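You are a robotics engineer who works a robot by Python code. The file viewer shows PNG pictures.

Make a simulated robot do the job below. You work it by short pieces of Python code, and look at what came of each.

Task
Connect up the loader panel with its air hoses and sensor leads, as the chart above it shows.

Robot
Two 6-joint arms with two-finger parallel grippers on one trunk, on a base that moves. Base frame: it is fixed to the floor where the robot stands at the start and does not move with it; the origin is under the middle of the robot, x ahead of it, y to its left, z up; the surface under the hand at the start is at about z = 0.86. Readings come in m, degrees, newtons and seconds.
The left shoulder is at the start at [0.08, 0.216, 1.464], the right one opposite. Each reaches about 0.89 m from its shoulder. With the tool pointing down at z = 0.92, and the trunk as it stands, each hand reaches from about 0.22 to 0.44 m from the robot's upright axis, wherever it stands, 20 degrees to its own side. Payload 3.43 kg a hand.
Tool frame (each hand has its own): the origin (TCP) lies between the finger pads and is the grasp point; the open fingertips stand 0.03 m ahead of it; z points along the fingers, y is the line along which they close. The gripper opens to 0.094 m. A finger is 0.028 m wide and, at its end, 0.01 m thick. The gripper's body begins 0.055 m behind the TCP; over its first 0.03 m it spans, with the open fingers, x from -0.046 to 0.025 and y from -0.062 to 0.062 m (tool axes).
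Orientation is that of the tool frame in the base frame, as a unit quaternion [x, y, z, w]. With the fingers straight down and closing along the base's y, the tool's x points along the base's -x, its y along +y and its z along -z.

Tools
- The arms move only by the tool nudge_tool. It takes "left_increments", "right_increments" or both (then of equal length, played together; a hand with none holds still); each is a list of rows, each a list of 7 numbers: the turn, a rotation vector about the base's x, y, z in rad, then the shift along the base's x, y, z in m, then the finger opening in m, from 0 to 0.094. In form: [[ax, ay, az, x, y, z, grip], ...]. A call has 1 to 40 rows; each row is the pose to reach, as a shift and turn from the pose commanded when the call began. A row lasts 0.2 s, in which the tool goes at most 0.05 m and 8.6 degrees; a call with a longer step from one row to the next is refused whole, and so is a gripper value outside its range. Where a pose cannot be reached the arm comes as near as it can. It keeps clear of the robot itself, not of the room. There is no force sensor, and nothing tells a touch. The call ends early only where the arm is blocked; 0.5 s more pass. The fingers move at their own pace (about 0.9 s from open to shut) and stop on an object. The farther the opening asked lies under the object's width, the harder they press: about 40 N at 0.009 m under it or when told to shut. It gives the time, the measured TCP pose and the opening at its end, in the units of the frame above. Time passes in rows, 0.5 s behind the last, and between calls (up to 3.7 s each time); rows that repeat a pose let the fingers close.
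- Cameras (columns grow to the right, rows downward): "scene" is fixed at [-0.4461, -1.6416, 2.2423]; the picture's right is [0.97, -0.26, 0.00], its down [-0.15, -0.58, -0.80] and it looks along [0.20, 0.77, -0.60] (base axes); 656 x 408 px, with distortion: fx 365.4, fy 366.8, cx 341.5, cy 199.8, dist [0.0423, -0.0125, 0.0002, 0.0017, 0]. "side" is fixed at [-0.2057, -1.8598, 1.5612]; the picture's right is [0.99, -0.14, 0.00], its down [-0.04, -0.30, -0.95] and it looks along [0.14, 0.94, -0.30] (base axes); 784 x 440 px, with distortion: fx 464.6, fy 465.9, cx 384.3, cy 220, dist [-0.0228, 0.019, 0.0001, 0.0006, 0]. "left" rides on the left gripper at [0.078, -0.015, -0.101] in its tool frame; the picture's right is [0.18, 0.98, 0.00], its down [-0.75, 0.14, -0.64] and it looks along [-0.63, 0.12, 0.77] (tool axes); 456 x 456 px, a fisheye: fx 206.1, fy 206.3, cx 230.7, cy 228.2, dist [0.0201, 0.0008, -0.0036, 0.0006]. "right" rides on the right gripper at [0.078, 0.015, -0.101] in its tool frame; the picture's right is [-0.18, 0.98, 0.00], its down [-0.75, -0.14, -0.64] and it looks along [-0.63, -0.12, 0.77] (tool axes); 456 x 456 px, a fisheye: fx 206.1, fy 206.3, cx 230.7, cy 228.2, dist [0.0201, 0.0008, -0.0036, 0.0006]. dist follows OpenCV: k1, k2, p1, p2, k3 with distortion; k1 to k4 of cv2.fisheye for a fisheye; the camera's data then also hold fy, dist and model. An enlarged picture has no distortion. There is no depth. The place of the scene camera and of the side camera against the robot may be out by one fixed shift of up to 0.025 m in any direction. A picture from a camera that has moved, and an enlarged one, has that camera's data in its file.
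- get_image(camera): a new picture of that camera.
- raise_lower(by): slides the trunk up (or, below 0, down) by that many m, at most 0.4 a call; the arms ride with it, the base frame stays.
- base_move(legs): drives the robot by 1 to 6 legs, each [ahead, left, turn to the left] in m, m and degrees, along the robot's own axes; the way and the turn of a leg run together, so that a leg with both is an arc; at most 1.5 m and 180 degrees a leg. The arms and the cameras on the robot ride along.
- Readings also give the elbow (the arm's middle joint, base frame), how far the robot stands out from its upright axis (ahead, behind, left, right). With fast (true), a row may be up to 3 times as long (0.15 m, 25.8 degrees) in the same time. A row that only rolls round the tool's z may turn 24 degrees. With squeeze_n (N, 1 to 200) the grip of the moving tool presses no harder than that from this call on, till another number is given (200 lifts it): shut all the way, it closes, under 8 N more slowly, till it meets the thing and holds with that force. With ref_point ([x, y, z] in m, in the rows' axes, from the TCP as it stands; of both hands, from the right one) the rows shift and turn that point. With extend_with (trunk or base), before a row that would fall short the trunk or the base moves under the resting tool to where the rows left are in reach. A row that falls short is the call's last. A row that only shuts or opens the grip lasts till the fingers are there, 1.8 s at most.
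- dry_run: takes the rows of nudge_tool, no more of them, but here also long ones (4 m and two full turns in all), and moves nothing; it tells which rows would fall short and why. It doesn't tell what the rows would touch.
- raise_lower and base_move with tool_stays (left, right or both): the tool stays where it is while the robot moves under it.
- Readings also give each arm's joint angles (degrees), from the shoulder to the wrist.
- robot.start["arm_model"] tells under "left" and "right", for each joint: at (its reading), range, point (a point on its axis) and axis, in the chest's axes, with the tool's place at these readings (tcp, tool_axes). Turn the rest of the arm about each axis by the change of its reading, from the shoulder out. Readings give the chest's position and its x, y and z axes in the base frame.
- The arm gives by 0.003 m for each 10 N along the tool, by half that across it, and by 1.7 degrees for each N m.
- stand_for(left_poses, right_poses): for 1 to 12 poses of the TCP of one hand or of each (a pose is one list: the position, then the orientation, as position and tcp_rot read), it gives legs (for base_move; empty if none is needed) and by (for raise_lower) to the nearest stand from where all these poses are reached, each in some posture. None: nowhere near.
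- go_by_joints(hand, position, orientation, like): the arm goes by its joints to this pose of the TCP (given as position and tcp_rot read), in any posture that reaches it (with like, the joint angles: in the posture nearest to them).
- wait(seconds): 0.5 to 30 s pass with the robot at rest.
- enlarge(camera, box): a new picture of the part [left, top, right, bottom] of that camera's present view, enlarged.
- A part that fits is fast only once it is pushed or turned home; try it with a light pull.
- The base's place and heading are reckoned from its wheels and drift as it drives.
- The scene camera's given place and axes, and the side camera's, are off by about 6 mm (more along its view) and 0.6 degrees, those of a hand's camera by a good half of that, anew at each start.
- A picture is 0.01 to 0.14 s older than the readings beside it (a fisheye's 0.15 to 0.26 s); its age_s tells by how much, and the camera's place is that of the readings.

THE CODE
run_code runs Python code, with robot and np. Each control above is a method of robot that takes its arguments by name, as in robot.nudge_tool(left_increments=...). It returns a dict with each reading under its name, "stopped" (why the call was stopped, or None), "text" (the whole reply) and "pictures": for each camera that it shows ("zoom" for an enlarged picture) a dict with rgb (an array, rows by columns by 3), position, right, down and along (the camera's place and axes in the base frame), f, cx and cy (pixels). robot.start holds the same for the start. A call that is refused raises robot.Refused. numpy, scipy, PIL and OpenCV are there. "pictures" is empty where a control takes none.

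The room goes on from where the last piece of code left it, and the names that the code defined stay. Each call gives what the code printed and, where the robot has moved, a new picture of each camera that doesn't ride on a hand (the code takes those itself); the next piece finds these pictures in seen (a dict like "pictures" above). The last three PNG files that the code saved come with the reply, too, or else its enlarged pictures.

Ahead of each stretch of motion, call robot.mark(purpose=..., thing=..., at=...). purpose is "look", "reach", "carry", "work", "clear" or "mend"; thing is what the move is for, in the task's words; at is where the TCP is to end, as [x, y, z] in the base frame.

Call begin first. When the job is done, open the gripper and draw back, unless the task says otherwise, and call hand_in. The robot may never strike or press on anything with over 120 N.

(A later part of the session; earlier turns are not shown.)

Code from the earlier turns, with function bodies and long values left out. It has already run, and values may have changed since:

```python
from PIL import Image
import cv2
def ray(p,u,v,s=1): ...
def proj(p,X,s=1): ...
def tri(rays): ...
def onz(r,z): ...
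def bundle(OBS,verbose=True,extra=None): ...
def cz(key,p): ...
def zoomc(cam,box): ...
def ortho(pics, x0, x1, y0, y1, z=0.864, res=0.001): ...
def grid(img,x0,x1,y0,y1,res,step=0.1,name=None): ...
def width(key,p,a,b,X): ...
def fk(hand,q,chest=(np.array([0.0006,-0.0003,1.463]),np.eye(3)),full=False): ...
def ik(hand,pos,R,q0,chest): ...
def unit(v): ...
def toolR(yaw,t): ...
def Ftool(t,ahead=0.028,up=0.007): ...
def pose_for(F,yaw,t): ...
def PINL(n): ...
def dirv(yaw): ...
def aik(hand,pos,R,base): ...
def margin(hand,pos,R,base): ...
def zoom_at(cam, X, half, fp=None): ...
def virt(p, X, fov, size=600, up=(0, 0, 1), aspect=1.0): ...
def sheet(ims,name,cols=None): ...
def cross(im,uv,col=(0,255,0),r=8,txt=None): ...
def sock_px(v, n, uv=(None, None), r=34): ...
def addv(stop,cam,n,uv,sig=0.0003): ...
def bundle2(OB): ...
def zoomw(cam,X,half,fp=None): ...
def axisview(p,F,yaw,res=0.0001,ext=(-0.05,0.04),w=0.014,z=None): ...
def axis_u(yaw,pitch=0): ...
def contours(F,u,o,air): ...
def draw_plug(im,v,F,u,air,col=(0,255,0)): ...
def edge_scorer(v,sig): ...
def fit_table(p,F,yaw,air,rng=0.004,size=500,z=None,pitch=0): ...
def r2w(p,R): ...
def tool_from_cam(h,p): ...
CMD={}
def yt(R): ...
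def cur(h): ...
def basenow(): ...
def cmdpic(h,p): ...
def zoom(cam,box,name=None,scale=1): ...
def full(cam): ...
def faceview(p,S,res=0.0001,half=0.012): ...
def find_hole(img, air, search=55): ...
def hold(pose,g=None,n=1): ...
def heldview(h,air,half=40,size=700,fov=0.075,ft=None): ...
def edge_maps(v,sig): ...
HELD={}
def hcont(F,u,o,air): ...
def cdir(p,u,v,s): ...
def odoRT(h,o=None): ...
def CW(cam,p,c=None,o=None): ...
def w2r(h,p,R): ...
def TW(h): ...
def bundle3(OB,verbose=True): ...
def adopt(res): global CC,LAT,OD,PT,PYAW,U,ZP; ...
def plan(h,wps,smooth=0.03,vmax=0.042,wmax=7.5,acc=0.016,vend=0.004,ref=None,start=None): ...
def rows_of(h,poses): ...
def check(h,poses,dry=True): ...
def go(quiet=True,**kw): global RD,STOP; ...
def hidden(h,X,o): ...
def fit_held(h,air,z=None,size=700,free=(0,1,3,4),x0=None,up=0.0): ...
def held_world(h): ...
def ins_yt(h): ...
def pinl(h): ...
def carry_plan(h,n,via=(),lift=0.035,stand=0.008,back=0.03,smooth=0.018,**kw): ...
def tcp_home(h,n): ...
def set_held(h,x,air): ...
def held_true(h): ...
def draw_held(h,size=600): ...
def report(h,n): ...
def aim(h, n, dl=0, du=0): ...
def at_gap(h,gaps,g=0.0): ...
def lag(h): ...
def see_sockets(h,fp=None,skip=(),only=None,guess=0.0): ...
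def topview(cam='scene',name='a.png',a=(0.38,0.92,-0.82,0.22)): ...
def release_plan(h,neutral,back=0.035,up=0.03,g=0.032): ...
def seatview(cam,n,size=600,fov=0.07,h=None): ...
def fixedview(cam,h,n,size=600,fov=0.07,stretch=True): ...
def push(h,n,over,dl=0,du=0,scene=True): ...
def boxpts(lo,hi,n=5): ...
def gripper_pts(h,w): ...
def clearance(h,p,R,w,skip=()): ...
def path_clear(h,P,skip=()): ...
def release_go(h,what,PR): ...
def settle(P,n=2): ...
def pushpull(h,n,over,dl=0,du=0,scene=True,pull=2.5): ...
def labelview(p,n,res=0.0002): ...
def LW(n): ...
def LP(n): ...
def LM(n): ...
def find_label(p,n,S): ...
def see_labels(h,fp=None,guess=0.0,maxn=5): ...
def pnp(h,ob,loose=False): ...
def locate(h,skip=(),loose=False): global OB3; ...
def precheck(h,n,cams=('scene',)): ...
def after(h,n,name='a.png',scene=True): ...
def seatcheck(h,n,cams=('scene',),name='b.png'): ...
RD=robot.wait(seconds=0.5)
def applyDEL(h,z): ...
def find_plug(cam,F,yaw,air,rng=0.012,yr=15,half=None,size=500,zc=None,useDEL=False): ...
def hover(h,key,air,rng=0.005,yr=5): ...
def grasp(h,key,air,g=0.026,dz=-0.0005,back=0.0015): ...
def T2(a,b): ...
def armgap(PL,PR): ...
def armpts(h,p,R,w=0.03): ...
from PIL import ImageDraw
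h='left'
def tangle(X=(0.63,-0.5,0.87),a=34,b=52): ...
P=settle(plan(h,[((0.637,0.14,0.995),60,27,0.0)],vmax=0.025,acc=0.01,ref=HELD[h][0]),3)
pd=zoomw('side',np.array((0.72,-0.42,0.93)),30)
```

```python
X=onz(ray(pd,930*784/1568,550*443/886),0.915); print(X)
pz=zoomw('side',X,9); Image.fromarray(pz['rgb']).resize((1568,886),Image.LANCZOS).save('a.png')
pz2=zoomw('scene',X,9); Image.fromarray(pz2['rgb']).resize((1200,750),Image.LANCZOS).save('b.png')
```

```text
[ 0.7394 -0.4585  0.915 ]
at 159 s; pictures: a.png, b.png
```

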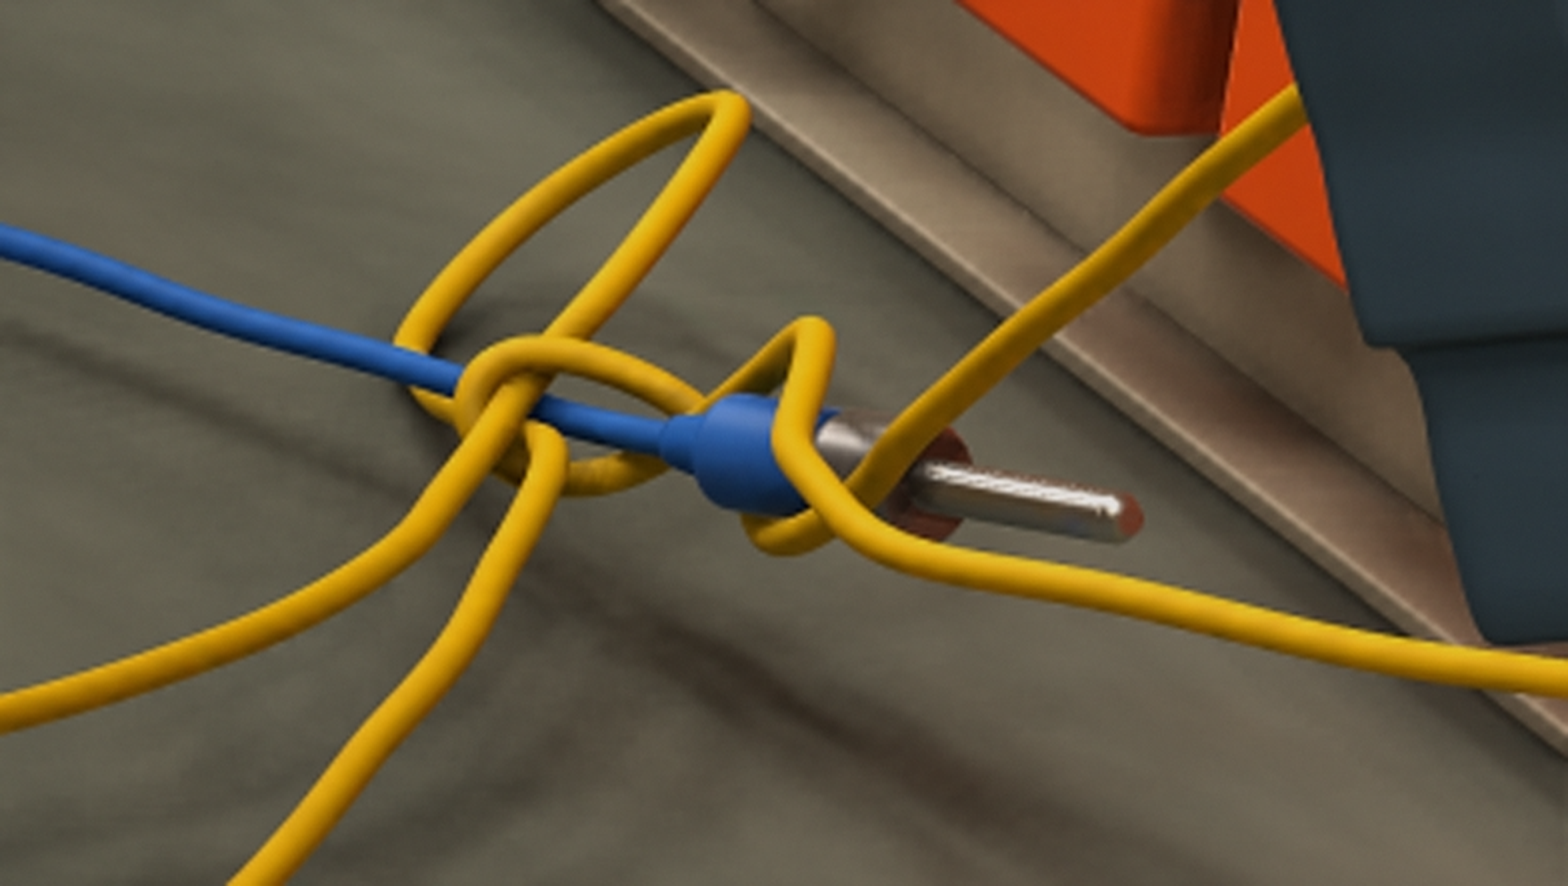

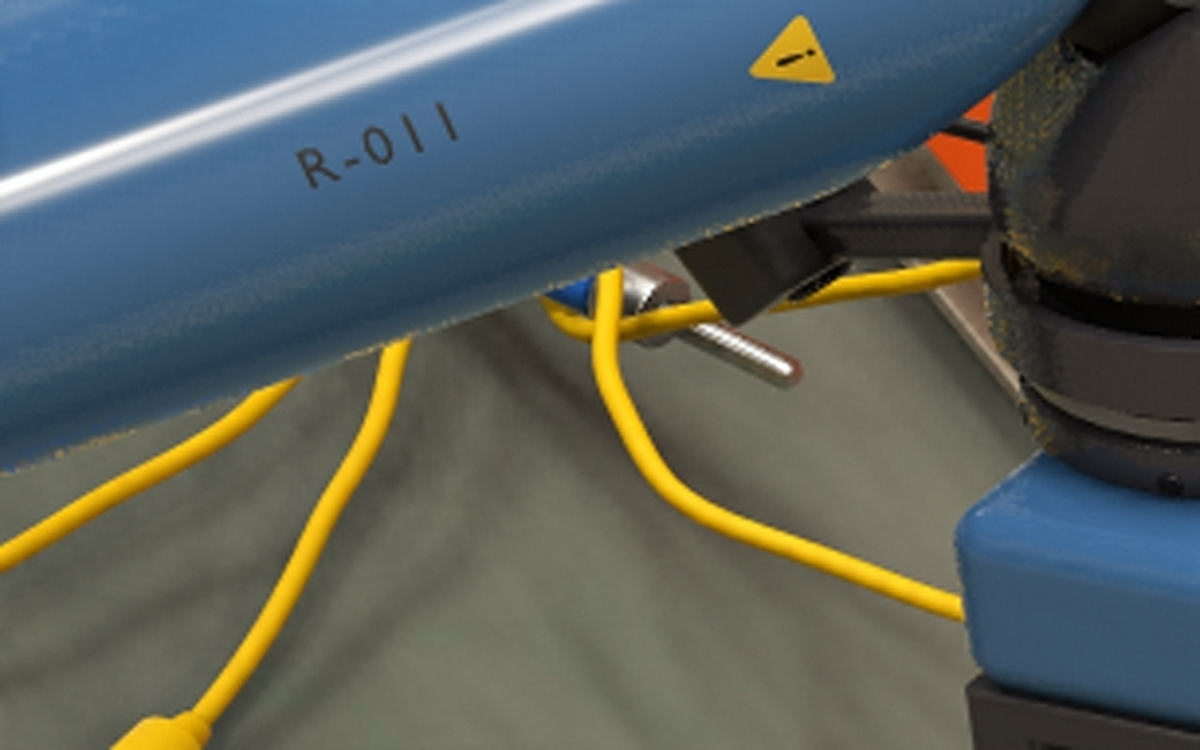

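```python
def T3(a,b): return tri([ray(pz,a[0]*pz['rgb'].shape[1]/1568,a[1]*pz['rgb'].shape[0]/886),ray(pz2,b[0]*pz2['rgb'].shape[1]/1200,b[1]*pz2['rgb'].shape[0]/750)])
for nm,a,b in (('pin tip',(1128,517),(790,372)),('pin root',(925,480),(672,313)),('front crossing',(850,500),(607,328))):
    print(nm,T3(a,b))
PRr=settle(plan('right',[((0.66,-0.58,1.04),-80,25,0.022),((0.715,-0.485,1.0),-90,25,0.022)],smooth=0.03),2)
check('right',PRr); path_clear('right',PRr); armgap([TW('left')],PRr)
```

```text
pin tip (array([ 0.7829, -0.4618,  0.9061]), [np.float64(0.00026316814895330085), np.float64(0.00026316814895329554)])
pin root (array([ 0.7745, -0.4375,  0.9009]), [np.float64(0.0007155955469094378), np.float64(0.0007155955469090238)])
front crossing (array([ 0.7653, -0.4351,  0.8973]), [np.float64(0.0009333954793470039), np.float64(0.0009333954793472059)])
right 13 rows; least joint margin -5.4 at row 6 [ -20.   10.    0.  110.   29. -120.  -84.]
right hand would fall short: row 5, 6, 7, 8, 9, 10, 11, 12, 13 (row 5: joint 5 at its end (1 is at the shoulder); short by 0.02 m and 2.0 degrees; no clear posture reaches the last pose from here; it does with the base 0.0 m ahead and 0.1 to the left; it does with the tool turned by [11.0, -10.0, 4.0] degrees about the base axes; with extend_with the robot looks for a place from which the rows are in reach)
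clear mm: {}
least gap between arms mm 288 at row 10
at 159 s; pictures: scene, side
```

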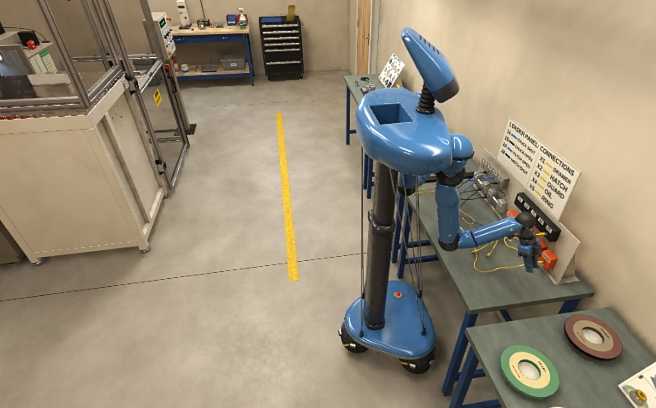

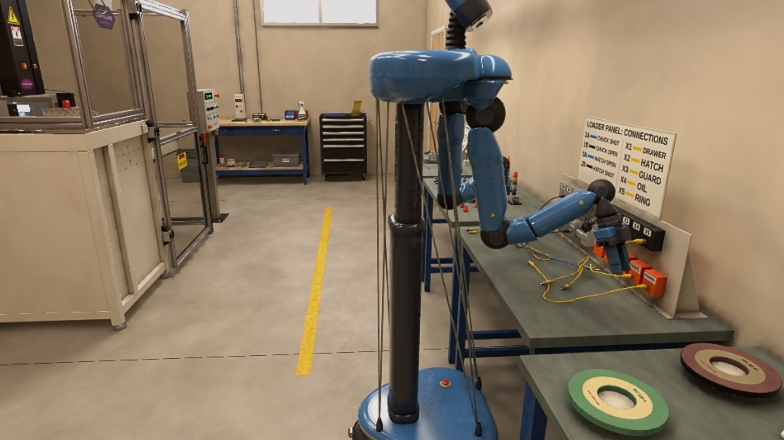

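```python
for yy in (-45,-55,-65,-75):
    for t in (25,35):
        for X in ((0.755,-0.40,0.985),(0.745,-0.37,0.90)):
            p,R=pose_for(X,yy,t); m=margin('right',*w2r('right',p,R),basenow()); print(yy,t,X,round(m[0],1),np.round(m[1]))
```

```text
-45 25 (0.755, -0.4, 0.985) 13.7 [ -34.   17.    0.   93.   25. -101.  -68.]
-45 25 (0.745, -0.37, 0.9) 26.1 [-38.  17.   0.  77.  24. -89. -78.]
-45 35 (0.755, -0.4, 0.985) 17.2 [-38.  15.   0.  92.  35. -98. -72.]
-45 35 (0.745, -0.37, 0.9) 28.0 [-42.  16.   0.  75.  35. -87. -84.]
-55 25 (0.755, -0.4, 0.985) 10.8 [ -34.   20.    0.   88.   26. -104.  -78.]
-55 25 (0.745, -0.37, 0.9) 23.3 [-38.  20.   0.  72.  25. -92. -88.]
-55 35 (0.755, -0.4, 0.985) 13.0 [ -39.   19.    0.   86.   36. -102.  -81.]
-55 35 (0.745, -0.37, 0.9) 24.1 [-42.  21.   0.  68.  35. -91. -93.]
-65 25 (0.755, -0.4, 0.985) 8.2 [ -34.   23.    0.   83.   26. -107.  -88.]
-65 25 (0.745, -0.37, 0.9) 20.9 [-38.  24.   0.  67.  25. -94. -98.]
-65 35 (0.755, -0.4, 0.985) 9.3 [ -39.   23.    0.   79.   36. -106.  -90.]
-65 35 (0.745, -0.37, 0.9) 21.0 [ -42.   26.    0.   60.   34.  -94. -103.]
-75 25 (0.755, -0.4, 0.985) 5.9 [ -34.   26.    0.   78.   26. -109.  -97.]
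-75 25 (0.745, -0.37, 0.9) 19.2 [ -37.   28.    0.   60.   24.  -96. -107.]
-75 35 (0.755, -0.4, 0.985) 6.2 [ -38.   28.    0.   72.   35. -109. -100.]
-75 35 (0.745, -0.37, 0.9) 19.2 [ -41.   31.    0.   51.   32.  -96. -113.]
at 159 s; pictures: none, as the robot has not moved
```

```python
PRr=settle(plan('right',[((0.675,-0.55,1.03),-55,30,0.022),((0.75,-0.40,0.985),-58,30,0.022)],smooth=0.035),2)
assert check('right',PRr); path_clear('right',PRr); armgap([TW('left')],PRr)
robot.mark(purpose='mend',thing='blue air hose caught in the X5-RING lead: second hand to the crossing',at=PRr[-1][0].tolist())
go(right=PRr)
XK=np.array([0.765,-0.42,0.90])
pr=zoomw('right',XK,60); Image.fromarray(np.rot90(pr['rgb'],2)).resize((1100,1100),Image.LANCZOS).save('a.png')
pz2=zoomw('scene',XK,11); Image.fromarray(pz2['rgb']).resize((1200,750),Image.LANCZOS).save('b.png')
fp=full('right'); Image.fromarray(np.rot90(fp['rgb'],2)).resize((900,900),Image.LANCZOS).save('c.png')
```

```text
right 15 rows; least joint margin 6.8 at row 6 [ -23.    2.    0.  118.   30. -108.  -62.]
every row is in reach
clear mm: {}
least gap between arms mm 209 at row 12
right t 161.7 err mm [-1.   1.2  0.9] deg [0.08 0.07 0.26] width 0.0228 q [-37.1, 19.8, 0.0, 86.4, -31.0, -104.4, 82.4] chest z 1.4631 stopped None
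at 162 s; pictures: scene, side, a.png, b.png, c.png
```

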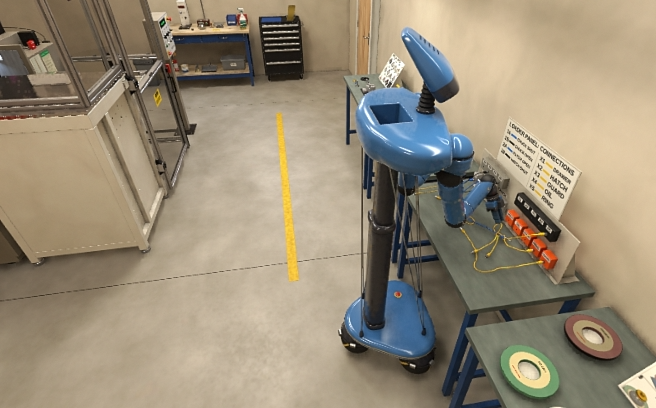

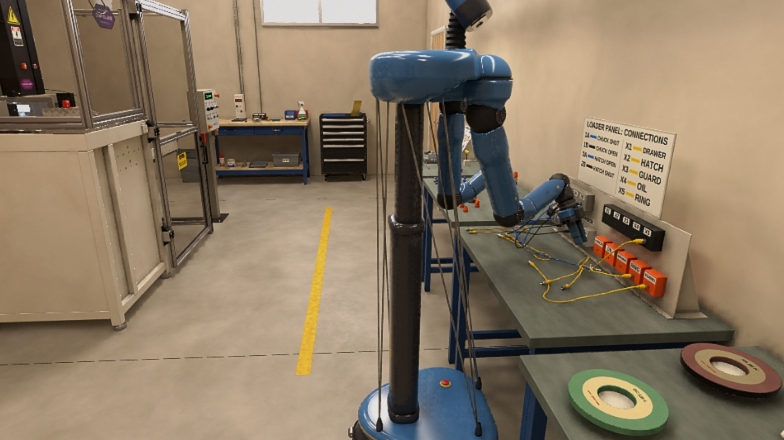

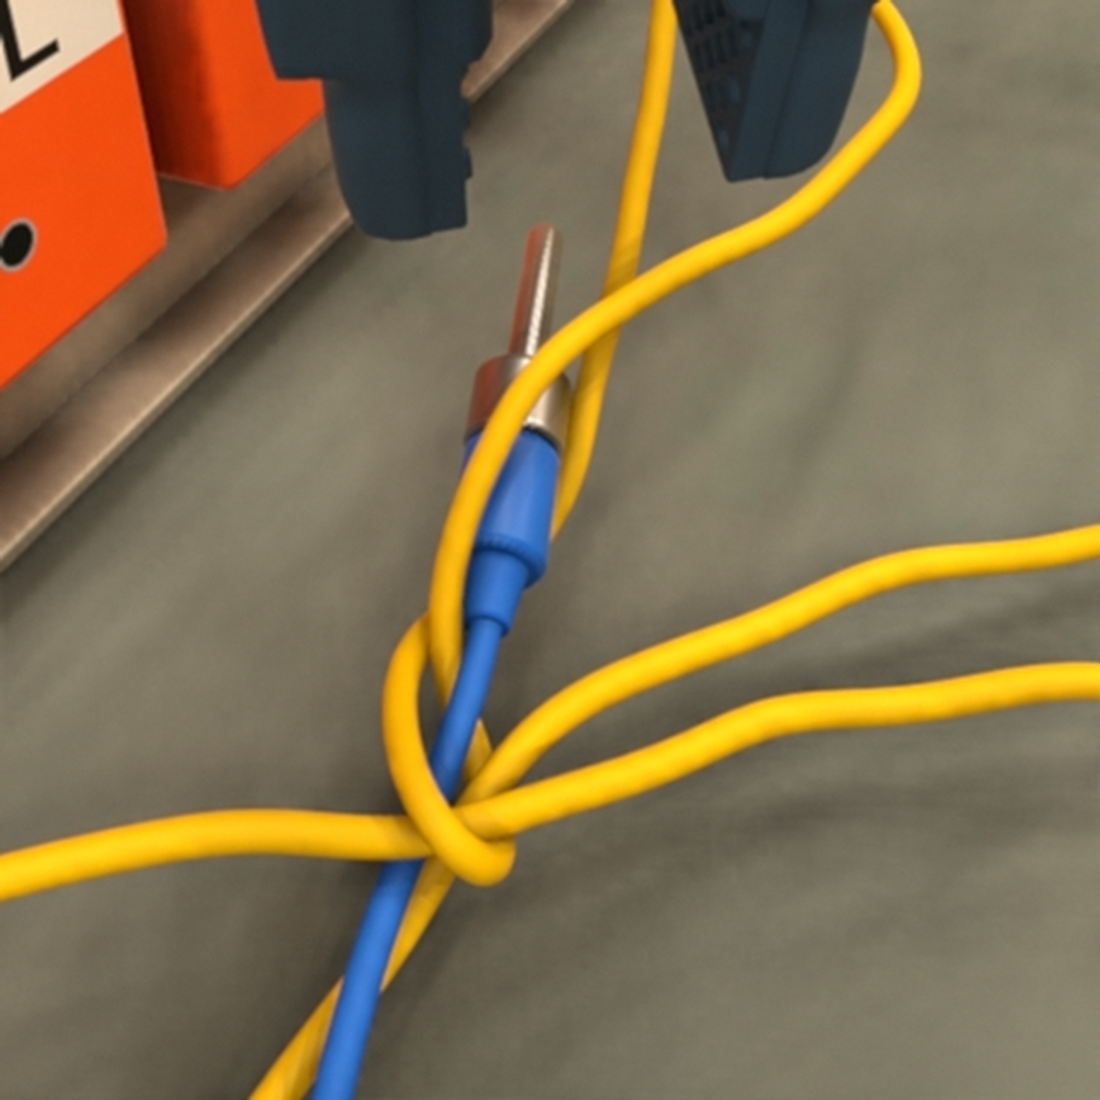

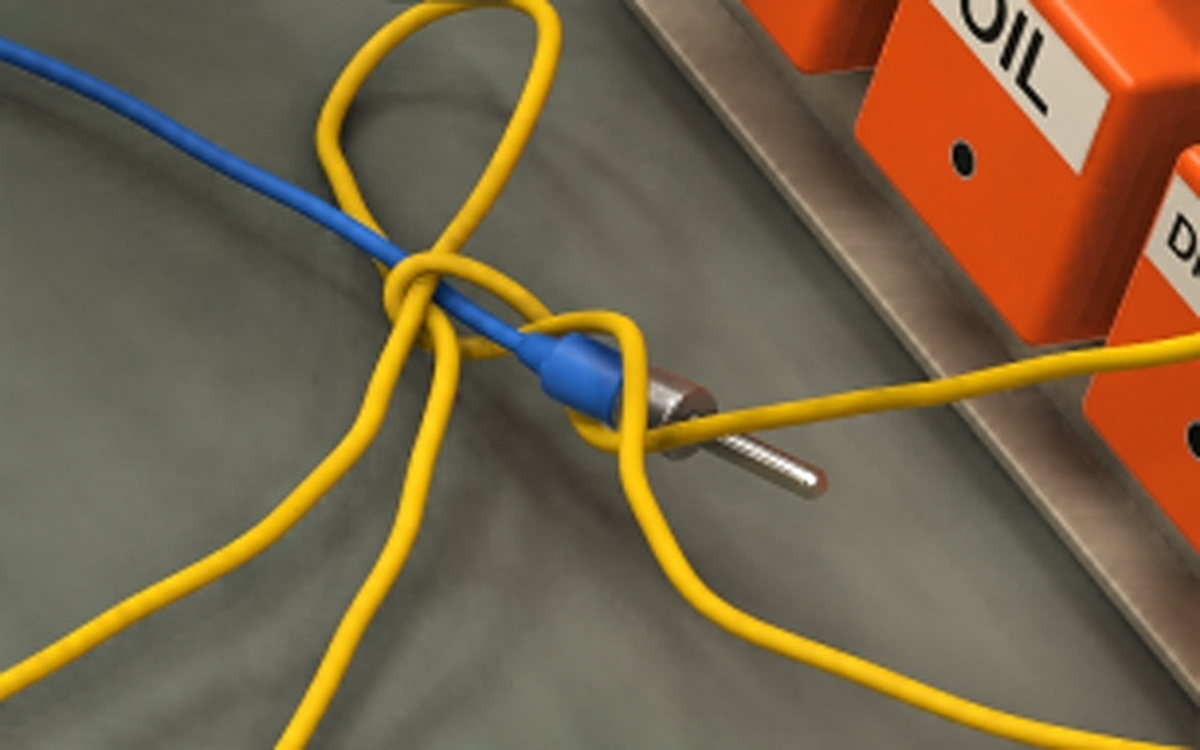

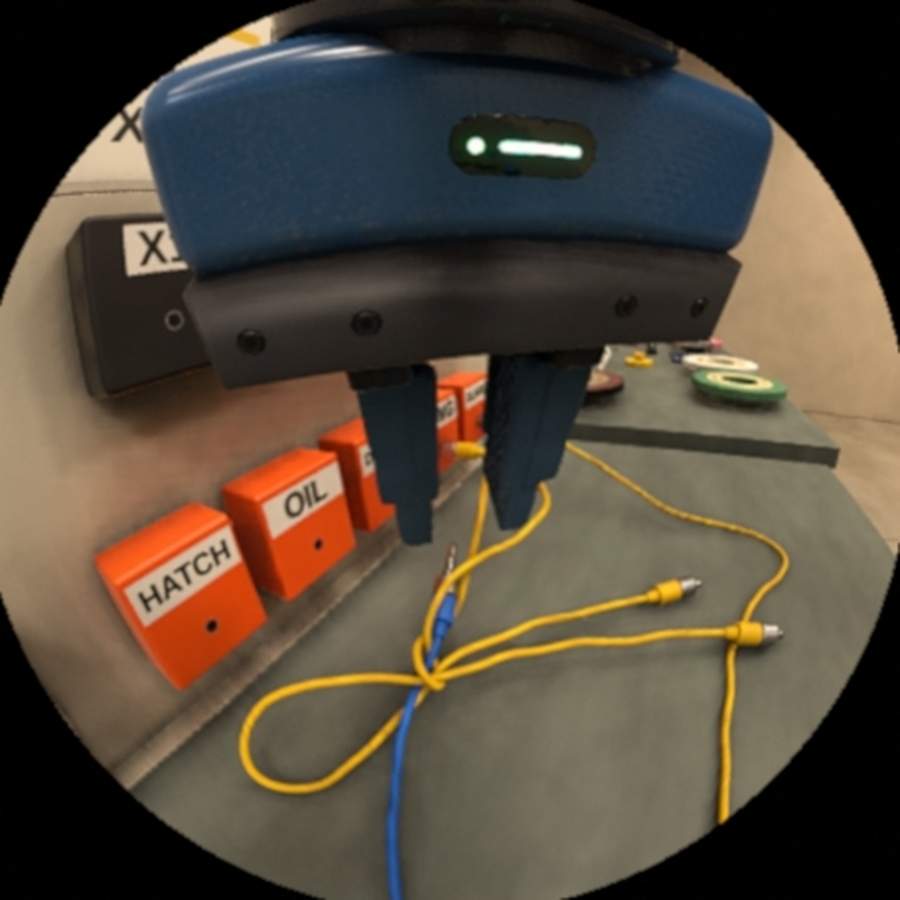

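```python
locate('right')
XK=np.array([0.75,-0.385,0.895])
pr=applyDEL('right',zoomw('right',XK,110)); pz2=zoomw('scene',XK,16); pz=zoomw('side',XK,20)
def colmask(p,c):
    hsv=cv2.cvtColor(p['rgb'],cv2.COLOR_RGB2HSV).astype(int); H,S,V=hsv[...,0],hsv[...,1],hsv[...,2]
    return ((H>102)&(H<120)&(S>170)&(V>70)) if c=='b' else ((H>17)&(H<30)&(S>170)&(V>90))
from scipy import ndimage as ndi
def cord3d(pics,c,box,step=0.001):
    # voxels that fall on the colour in all pictures, weighted by depth inside the mask
    g=np.stack(np.meshgrid(*[np.arange(a,b,step) for a,b in box],indexing='ij'),-1).reshape(-1,3); w=np.ones(len(g))
    for p in pics:
        D=ndi.distance_transform_edt(colmask(p,c)); uv=proj(p,g); H,W=D.shape; ok=(uv[:,0]>0)&(uv[:,0]<W-1)&(uv[:,1]>0)&(uv[:,1]<H-1)
        d=np.zeros(len(g)); d[ok]=D[uv[ok,1].round().astype(int),uv[ok,0].round().astype(int)]; k=d>0; g=g[k]; w=w[k]*d[k]
    return g,w
g,w=cord3d([pz2,pz,pr],'b',((0.69,0.80),(-0.45,-0.28),(0.86,0.93)))
for y in np.arange(-0.29,-0.44,-0.01):
    k=abs(g[:,1]-y)<0.002
    if k.any(): print(round(y,3),np.average(g[k],axis=0,weights=w[k]),k.sum())
gy,wy=cord3d([pz2,pz,pr],'y',((0.69,0.83),(-0.45,-0.28),(0.86,0.95)))
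import matplotlib; matplotlib.use('Agg'); import matplotlib.pyplot as plt
fig,ax=plt.subplots(1,2,figsize=(16,8)); s=ax[0].scatter(-gy[:,1],gy[:,0],c=gy[:,2],s=6,cmap='autumn'); ax[0].plot(-g[:,1],g[:,0],'b.',ms=2); plt.colorbar(s); ax[0].set_aspect(1); ax[0].grid(); ax[1].scatter(-gy[:,1],gy[:,2],c=gy[:,0],s=6,cmap='autumn'); ax[1].plot(-g[:,1],g[:,2],'b.',ms=2); ax[1].set_aspect(1); ax[1].grid(); plt.tight_layout(); plt.savefig('a.png',dpi=100)
```

```text
sockets used: ['HATCH', 'OIL']
  labels used: ['HATCH', 'OIL']
pnp deg [-0.06  0.02  0.1 ] mm along,left,up [-0.17  0.88  0.16] res [0.4 0.3 0.4 0.3]
-0.29 [ 0.7396 -0.2902  0.8718] 14
-0.3 [ 0.7443 -0.3     0.8725] 14
-0.41 [ 0.7659 -0.4107  0.8923] 44
Traceback (most recent call last):
  File "code113", line 20, in <module>
    import matplotlib; matplotlib.use('Agg'); import matplotlib.pyplot as plt
    ^^^^^^^^^^^^^^^^^
ModuleNotFoundError: No module named 'matplotlib'
at 162 s; pictures: 1037_zoom.png, 1039_zoom.png, 1041_zoom.png
```

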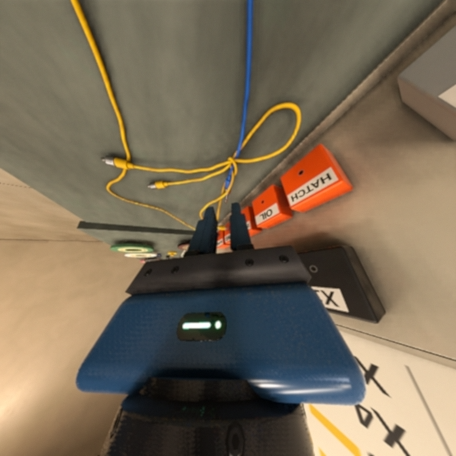

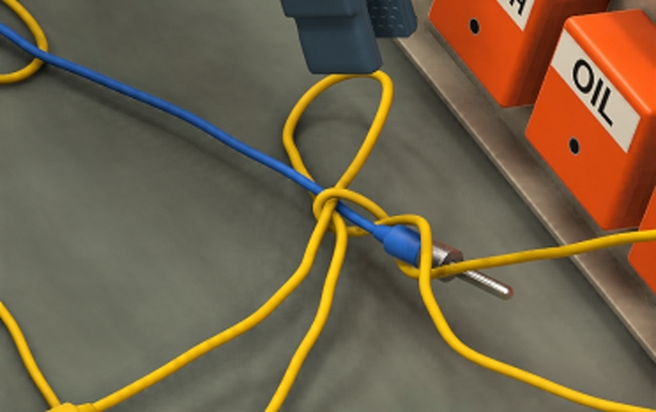

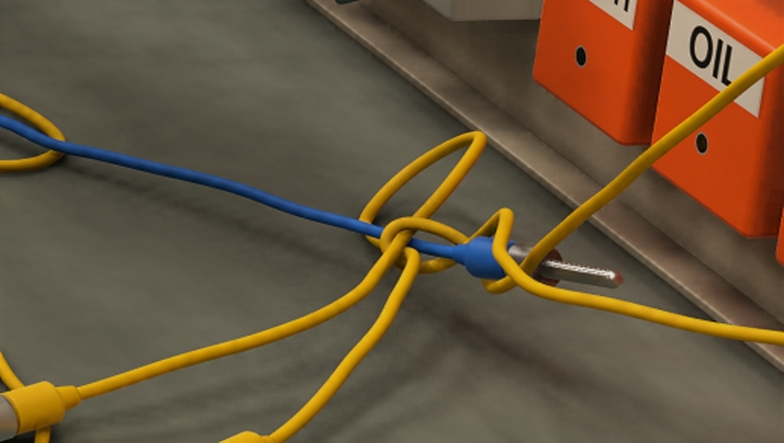

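```python
pr=applyDEL('right',zoomw('right',np.array([0.755,-0.375,0.885]),75))
def colmask(p,c):
    r=p['rgb'].astype(int); R_,G_,B_=r[...,0],r[...,1],r[...,2]
    m=((B_-R_>45)&(B_-G_>22)) if c=='b' else ((R_-B_>90)&(G_-B_>65)&(G_>0.62*R_))
    return ndi.binary_dilation(m,iterations=1)
g,w=cord3d([pz2,pz,pr],'b',((0.69,0.80),(-0.45,-0.28),(0.86,0.93)))
for y in np.arange(-0.29,-0.44,-0.01):
    k=abs(g[:,1]-y)<0.002
    if k.any(): print(round(y,3),np.average(g[k],axis=0,weights=w[k]),k.sum())
gy,wy=cord3d([pz2,pz,pr],'y',((0.69,0.83),(-0.47,-0.28),(0.86,0.95)))
def plot3(sets,y0=-0.28,y1=-0.48,x0=0.69,x1=0.83,z0=0.855,z1=0.95,s=5000,name='a.png'):
    W=int((y0-y1)*s); H1=int((x1-x0)*s); H2=int((z1-z0)*s); im=Image.new('RGB',(W,H1+H2+10),'white'); d=ImageDraw.Draw(im)
    for y in np.arange(y0,y1,-0.02): u=(y0-y)*s; d.line([u,0,u,H1+H2+10],fill=(220,220,220)); d.text((u+2,2),'%.2f'%y,fill=0)
    for x in np.arange(x0,x1,0.02): v=(x1-x)*s; d.line([0,v,W,v],fill=(220,220,220)); d.text((2,v),'%.2f'%x,fill=0)
    for z in np.arange(0.86,z1,0.02): v=H1+10+(z1-z)*s; d.line([0,v,W,v],fill=(200,200,220)); d.text((2,v),'z%.2f'%z,fill=0)
    for G,c in sets:
        for q in G:
            u=(y0-q[1])*s
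            for v in ((x1-q[0])*s,H1+10+(z1-q[2])*s): d.ellipse([u-2,v-2,u+2,v+2],fill=c)
    im.save(name)
plot3([(gy,(230,170,0)),(g,(0,60,220))])
```

```text
-0.3 [ 0.7446 -0.3005  0.8731] 102
-0.31 [ 0.7489 -0.3105  0.8734] 108
-0.32 [ 0.7529 -0.3205  0.8738] 109
-0.33 [ 0.7569 -0.3305  0.875 ] 115
-0.34 [ 0.7606 -0.3405  0.8765] 112
-0.35 [ 0.7629 -0.3505  0.8781] 113
-0.36 [ 0.7625 -0.3594  0.8814] 16
-0.38 [ 0.7635 -0.3816  0.8859] 25
-0.39 [ 0.765  -0.3905  0.8875] 106
-0.4 [ 0.7668 -0.401   0.8902] 193
-0.41 [ 0.767  -0.4106  0.8935] 528
-0.42 [ 0.7654 -0.4197  0.8963] 147
at 162 s; pictures: a.png
```

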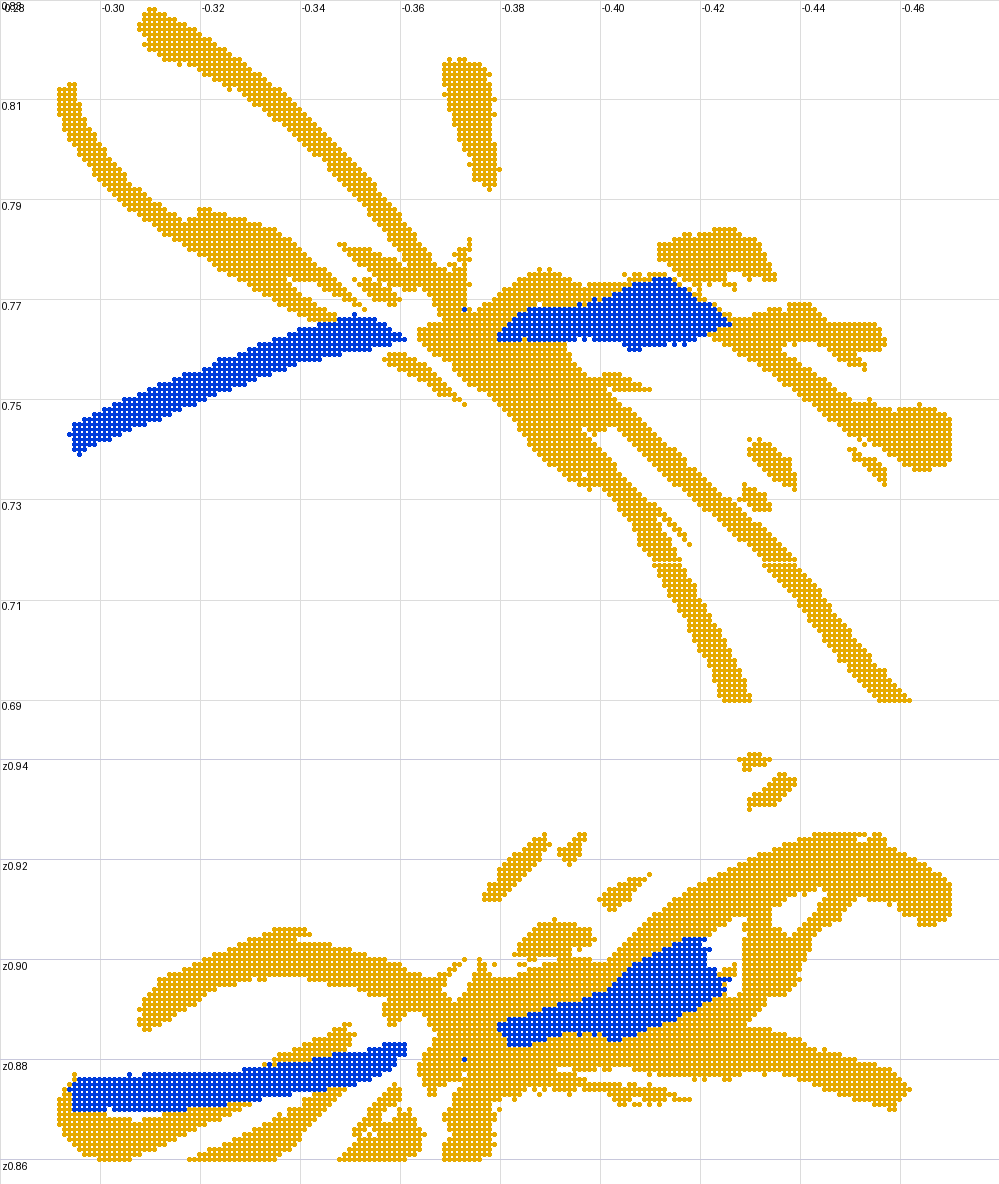

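```python
EDGE=np.array([-0.014,0,0.03])
ts=4
PS=plan('right',[((0.757,-0.335,0.915),-70,ts+3,0.018),((0.7575,-0.335,0.870),-70,ts,0.018)],smooth=0.012,ref=EDGE,acc=0.01,vend=0.004)
PS=PS+plan('right',[((0.7625,-0.357,0.869),-74,ts,0.007)],ref=EDGE,start=PS[-1],acc=0.006,vmax=0.008)
PS=settle(PS,3)
check('right',PS); path_clear('right',PS); armgap([TW('left')],PS)
for x in PS: print(np.round(x[0]+x[1]@EDGE,4),round(x[2],4))
```

```text
right 16 rows; least joint margin 10.9 at row 0 [ -37.   20.    0.   85.   30. -104.  -84.]
every row is in reach
clear mm: {}
least gap between arms mm 206 at row 3
[ 0.7489 -0.3936  0.985 ] 0.0218
[ 0.75   -0.3855  0.9753] 0.0212
[ 0.7517 -0.3732  0.9606] 0.0204
[ 0.7538 -0.3579  0.9424] 0.0195
[ 0.7557 -0.3448  0.9266] 0.0186
[ 0.757  -0.3359  0.9086] 0.0181
[ 0.7573 -0.335   0.8898] 0.018
[ 0.7574 -0.335   0.877 ] 0.018
[ 0.7575 -0.335   0.87  ] 0.018
[ 0.7587 -0.3401  0.8698] 0.0155
[ 0.7601 -0.3464  0.8695] 0.0123
[ 0.7615 -0.3526  0.8692] 0.0092
[ 0.7625 -0.357   0.869 ] 0.007
[ 0.7625 -0.357   0.869 ] 0.007
[ 0.7625 -0.357   0.869 ] 0.007
[ 0.7625 -0.357   0.869 ] 0.007
at 162 s; pictures: scene, side
```

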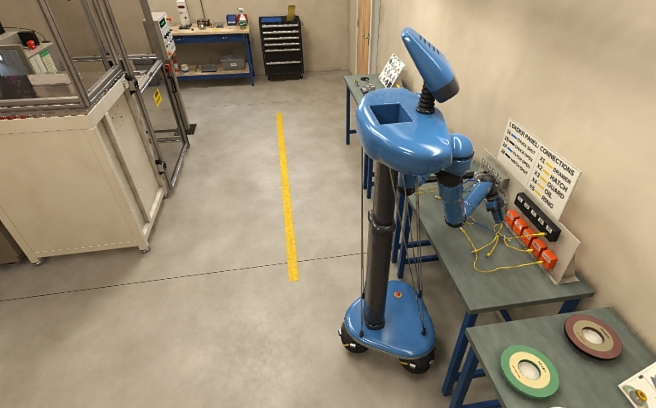

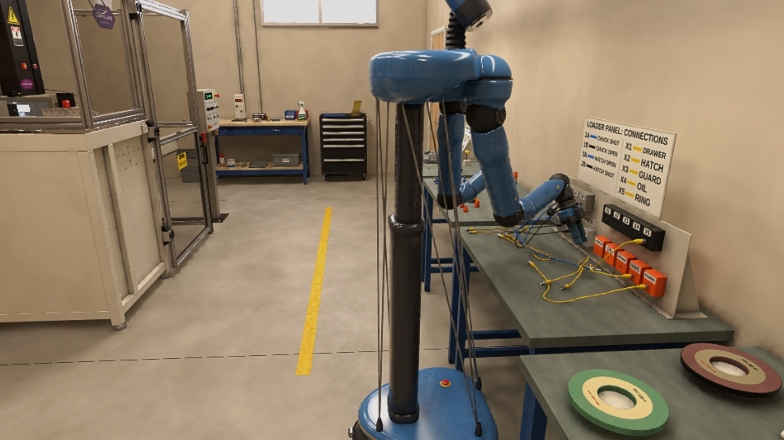

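```python
PS=plan('right',[((0.757,-0.335,0.915),-70,ts+3,0.018),((0.7575,-0.335,0.870),-70,ts,0.018)],smooth=0.012,ref=EDGE,acc=0.01,vend=0.004)
PS=PS+plan('right',[((0.7615,-0.353,0.869),-74,ts,0.007),((0.760,-0.375,0.869),-76,ts,0.007),((0.755,-0.405,0.870),-76,ts,0.007)],ref=EDGE,start=PS[-1],acc=0.006,vmax=0.008,smooth=0.004)
PS=settle(PS,2)
assert check('right',PS); path_clear('right',PS)
robot.mark(purpose='mend',thing='blue air hose: push the crossed leads off its plug',at=PS[-1][0].tolist())
go(right=PS)
def knot(X,hs=10,hr=70):
    X=np.array(X)
    Image.fromarray(zoomw('scene',X,hs)['rgb']).resize((1200,750),Image.LANCZOS).save('a.png')
    Image.fromarray(zoomw('side',X,hs*1.3)['rgb']).resize((1300,735),Image.LANCZOS).save('b.png')
    Image.fromarray(np.rot90(zoomw('right',X,hr)['rgb'],2)).resize((800,800),Image.LANCZOS).save('c.png')
    for hh in ('left','right'): print(hh,'err',np.round((np.array(RD[hh+'_position'])-CMD[hh][0])*1000,1))
knot((0.76,-0.43,0.895))
```

```text
right 21 rows; least joint margin 10.9 at row 0 [ -37.   20.    0.   85.   30. -104.  -84.]
every row is in reach
clear mm: {}
right t 166.0 err mm [-0.2 -0.4  1.5] deg [ 0.18 -0.2   0.34] width 0.0066 q [-23.9, 23.2, 0.0, 66.3, -3.9, -89.7, 95.6] chest z 1.4631 stopped None
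left err [-0.   0.1 -1.2]
right err [-0.2 -0.4  1.5]
at 166 s; pictures: scene, side, a.png, b.png, c.png
```

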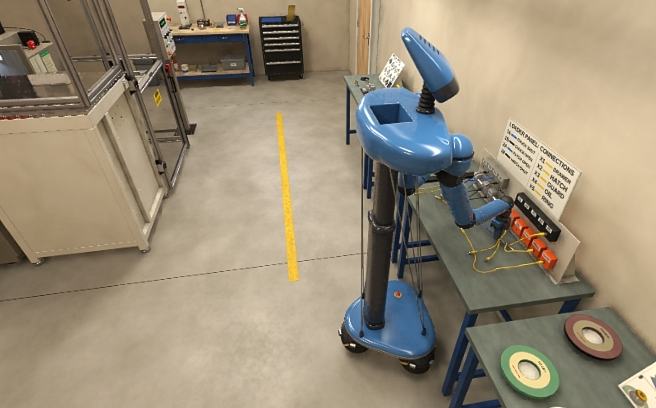

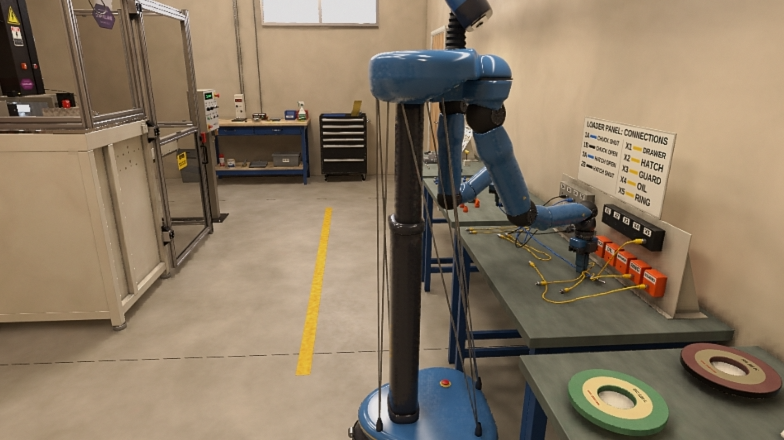

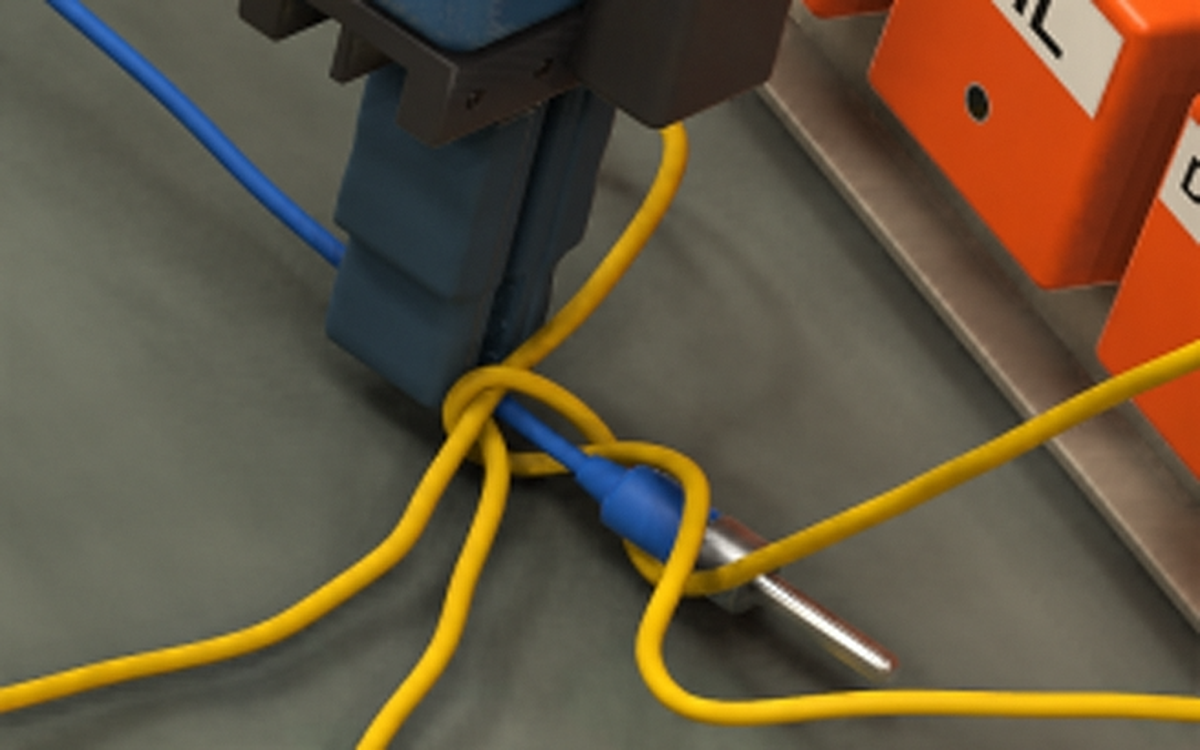

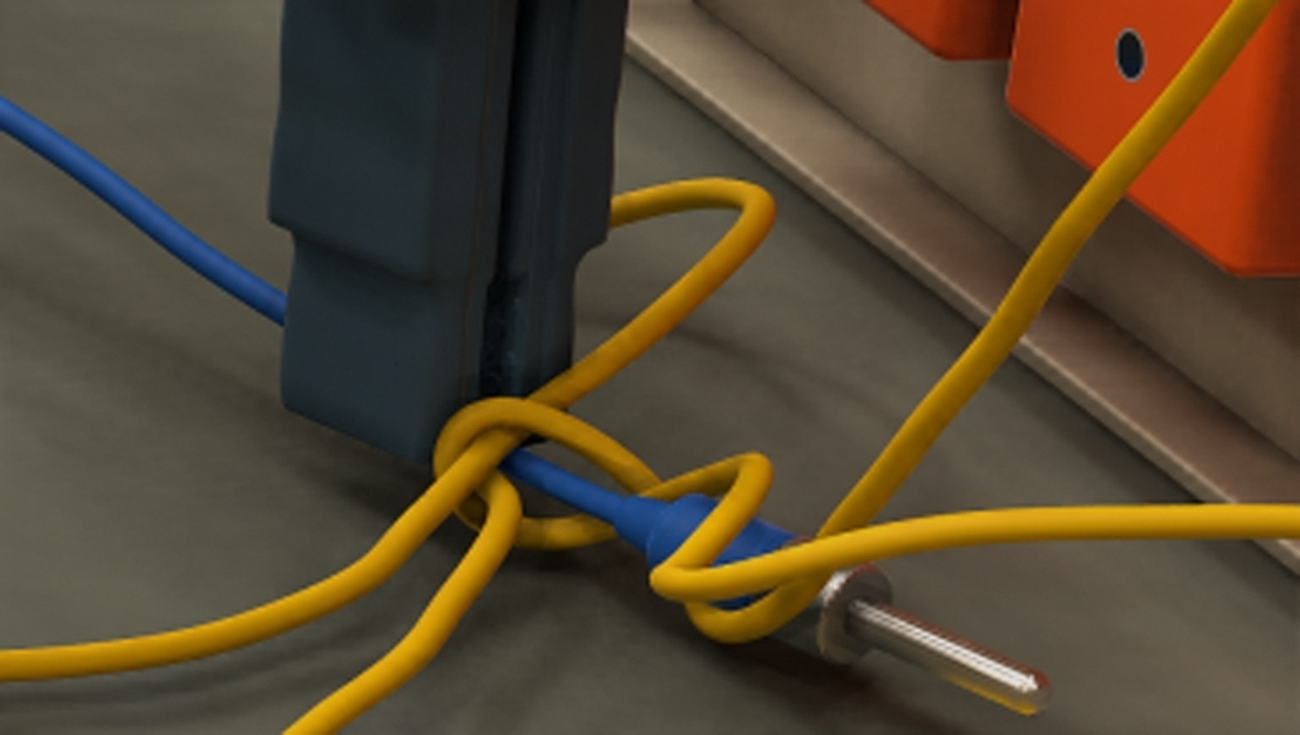

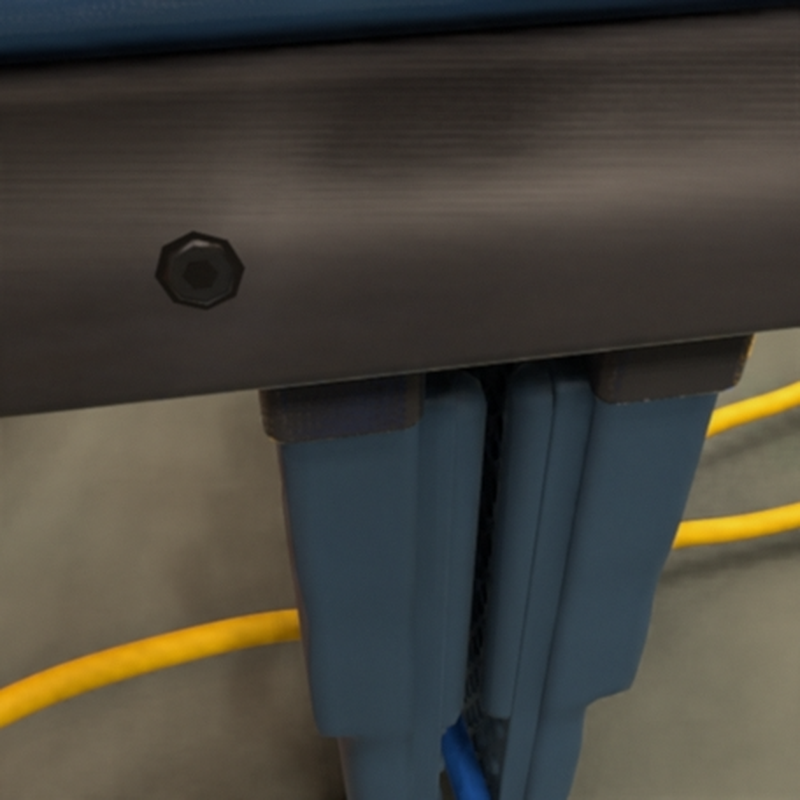

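```python
ps=zoomw('scene',np.array([0.69,-0.17,0.92]),30); pd=zoomw('side',np.array([0.69,-0.17,0.92]),36)
a=Image.fromarray(ps['rgb']).resize((1312,824),Image.LANCZOS); b=Image.fromarray(pd['rgb']).resize((1568,886),Image.LANCZOS)
Fl,ul=held_world('left'); tail=Fl-0.039*ul; p_,R_=TW('right'); E=p_+R_@EDGE
for im,p in ((a,ps),(b,pd)):
    d=ImageDraw.Draw(im)
    for q in proj(p,np.linspace(tail,E+[0,0,0.006],30),2): d.ellipse([q[0]-2,q[1]-2,q[0]+2,q[1]+2],fill=(255,0,0))
a.save('a.png'); b.save('b.png'); print(tail,E,np.linalg.norm(tail-E))
```

```text
[0.6171 0.1069 0.9917] [ 0.755 -0.405  0.87 ] 0.5439706815652787
at 166 s; pictures: a.png, b.png
```

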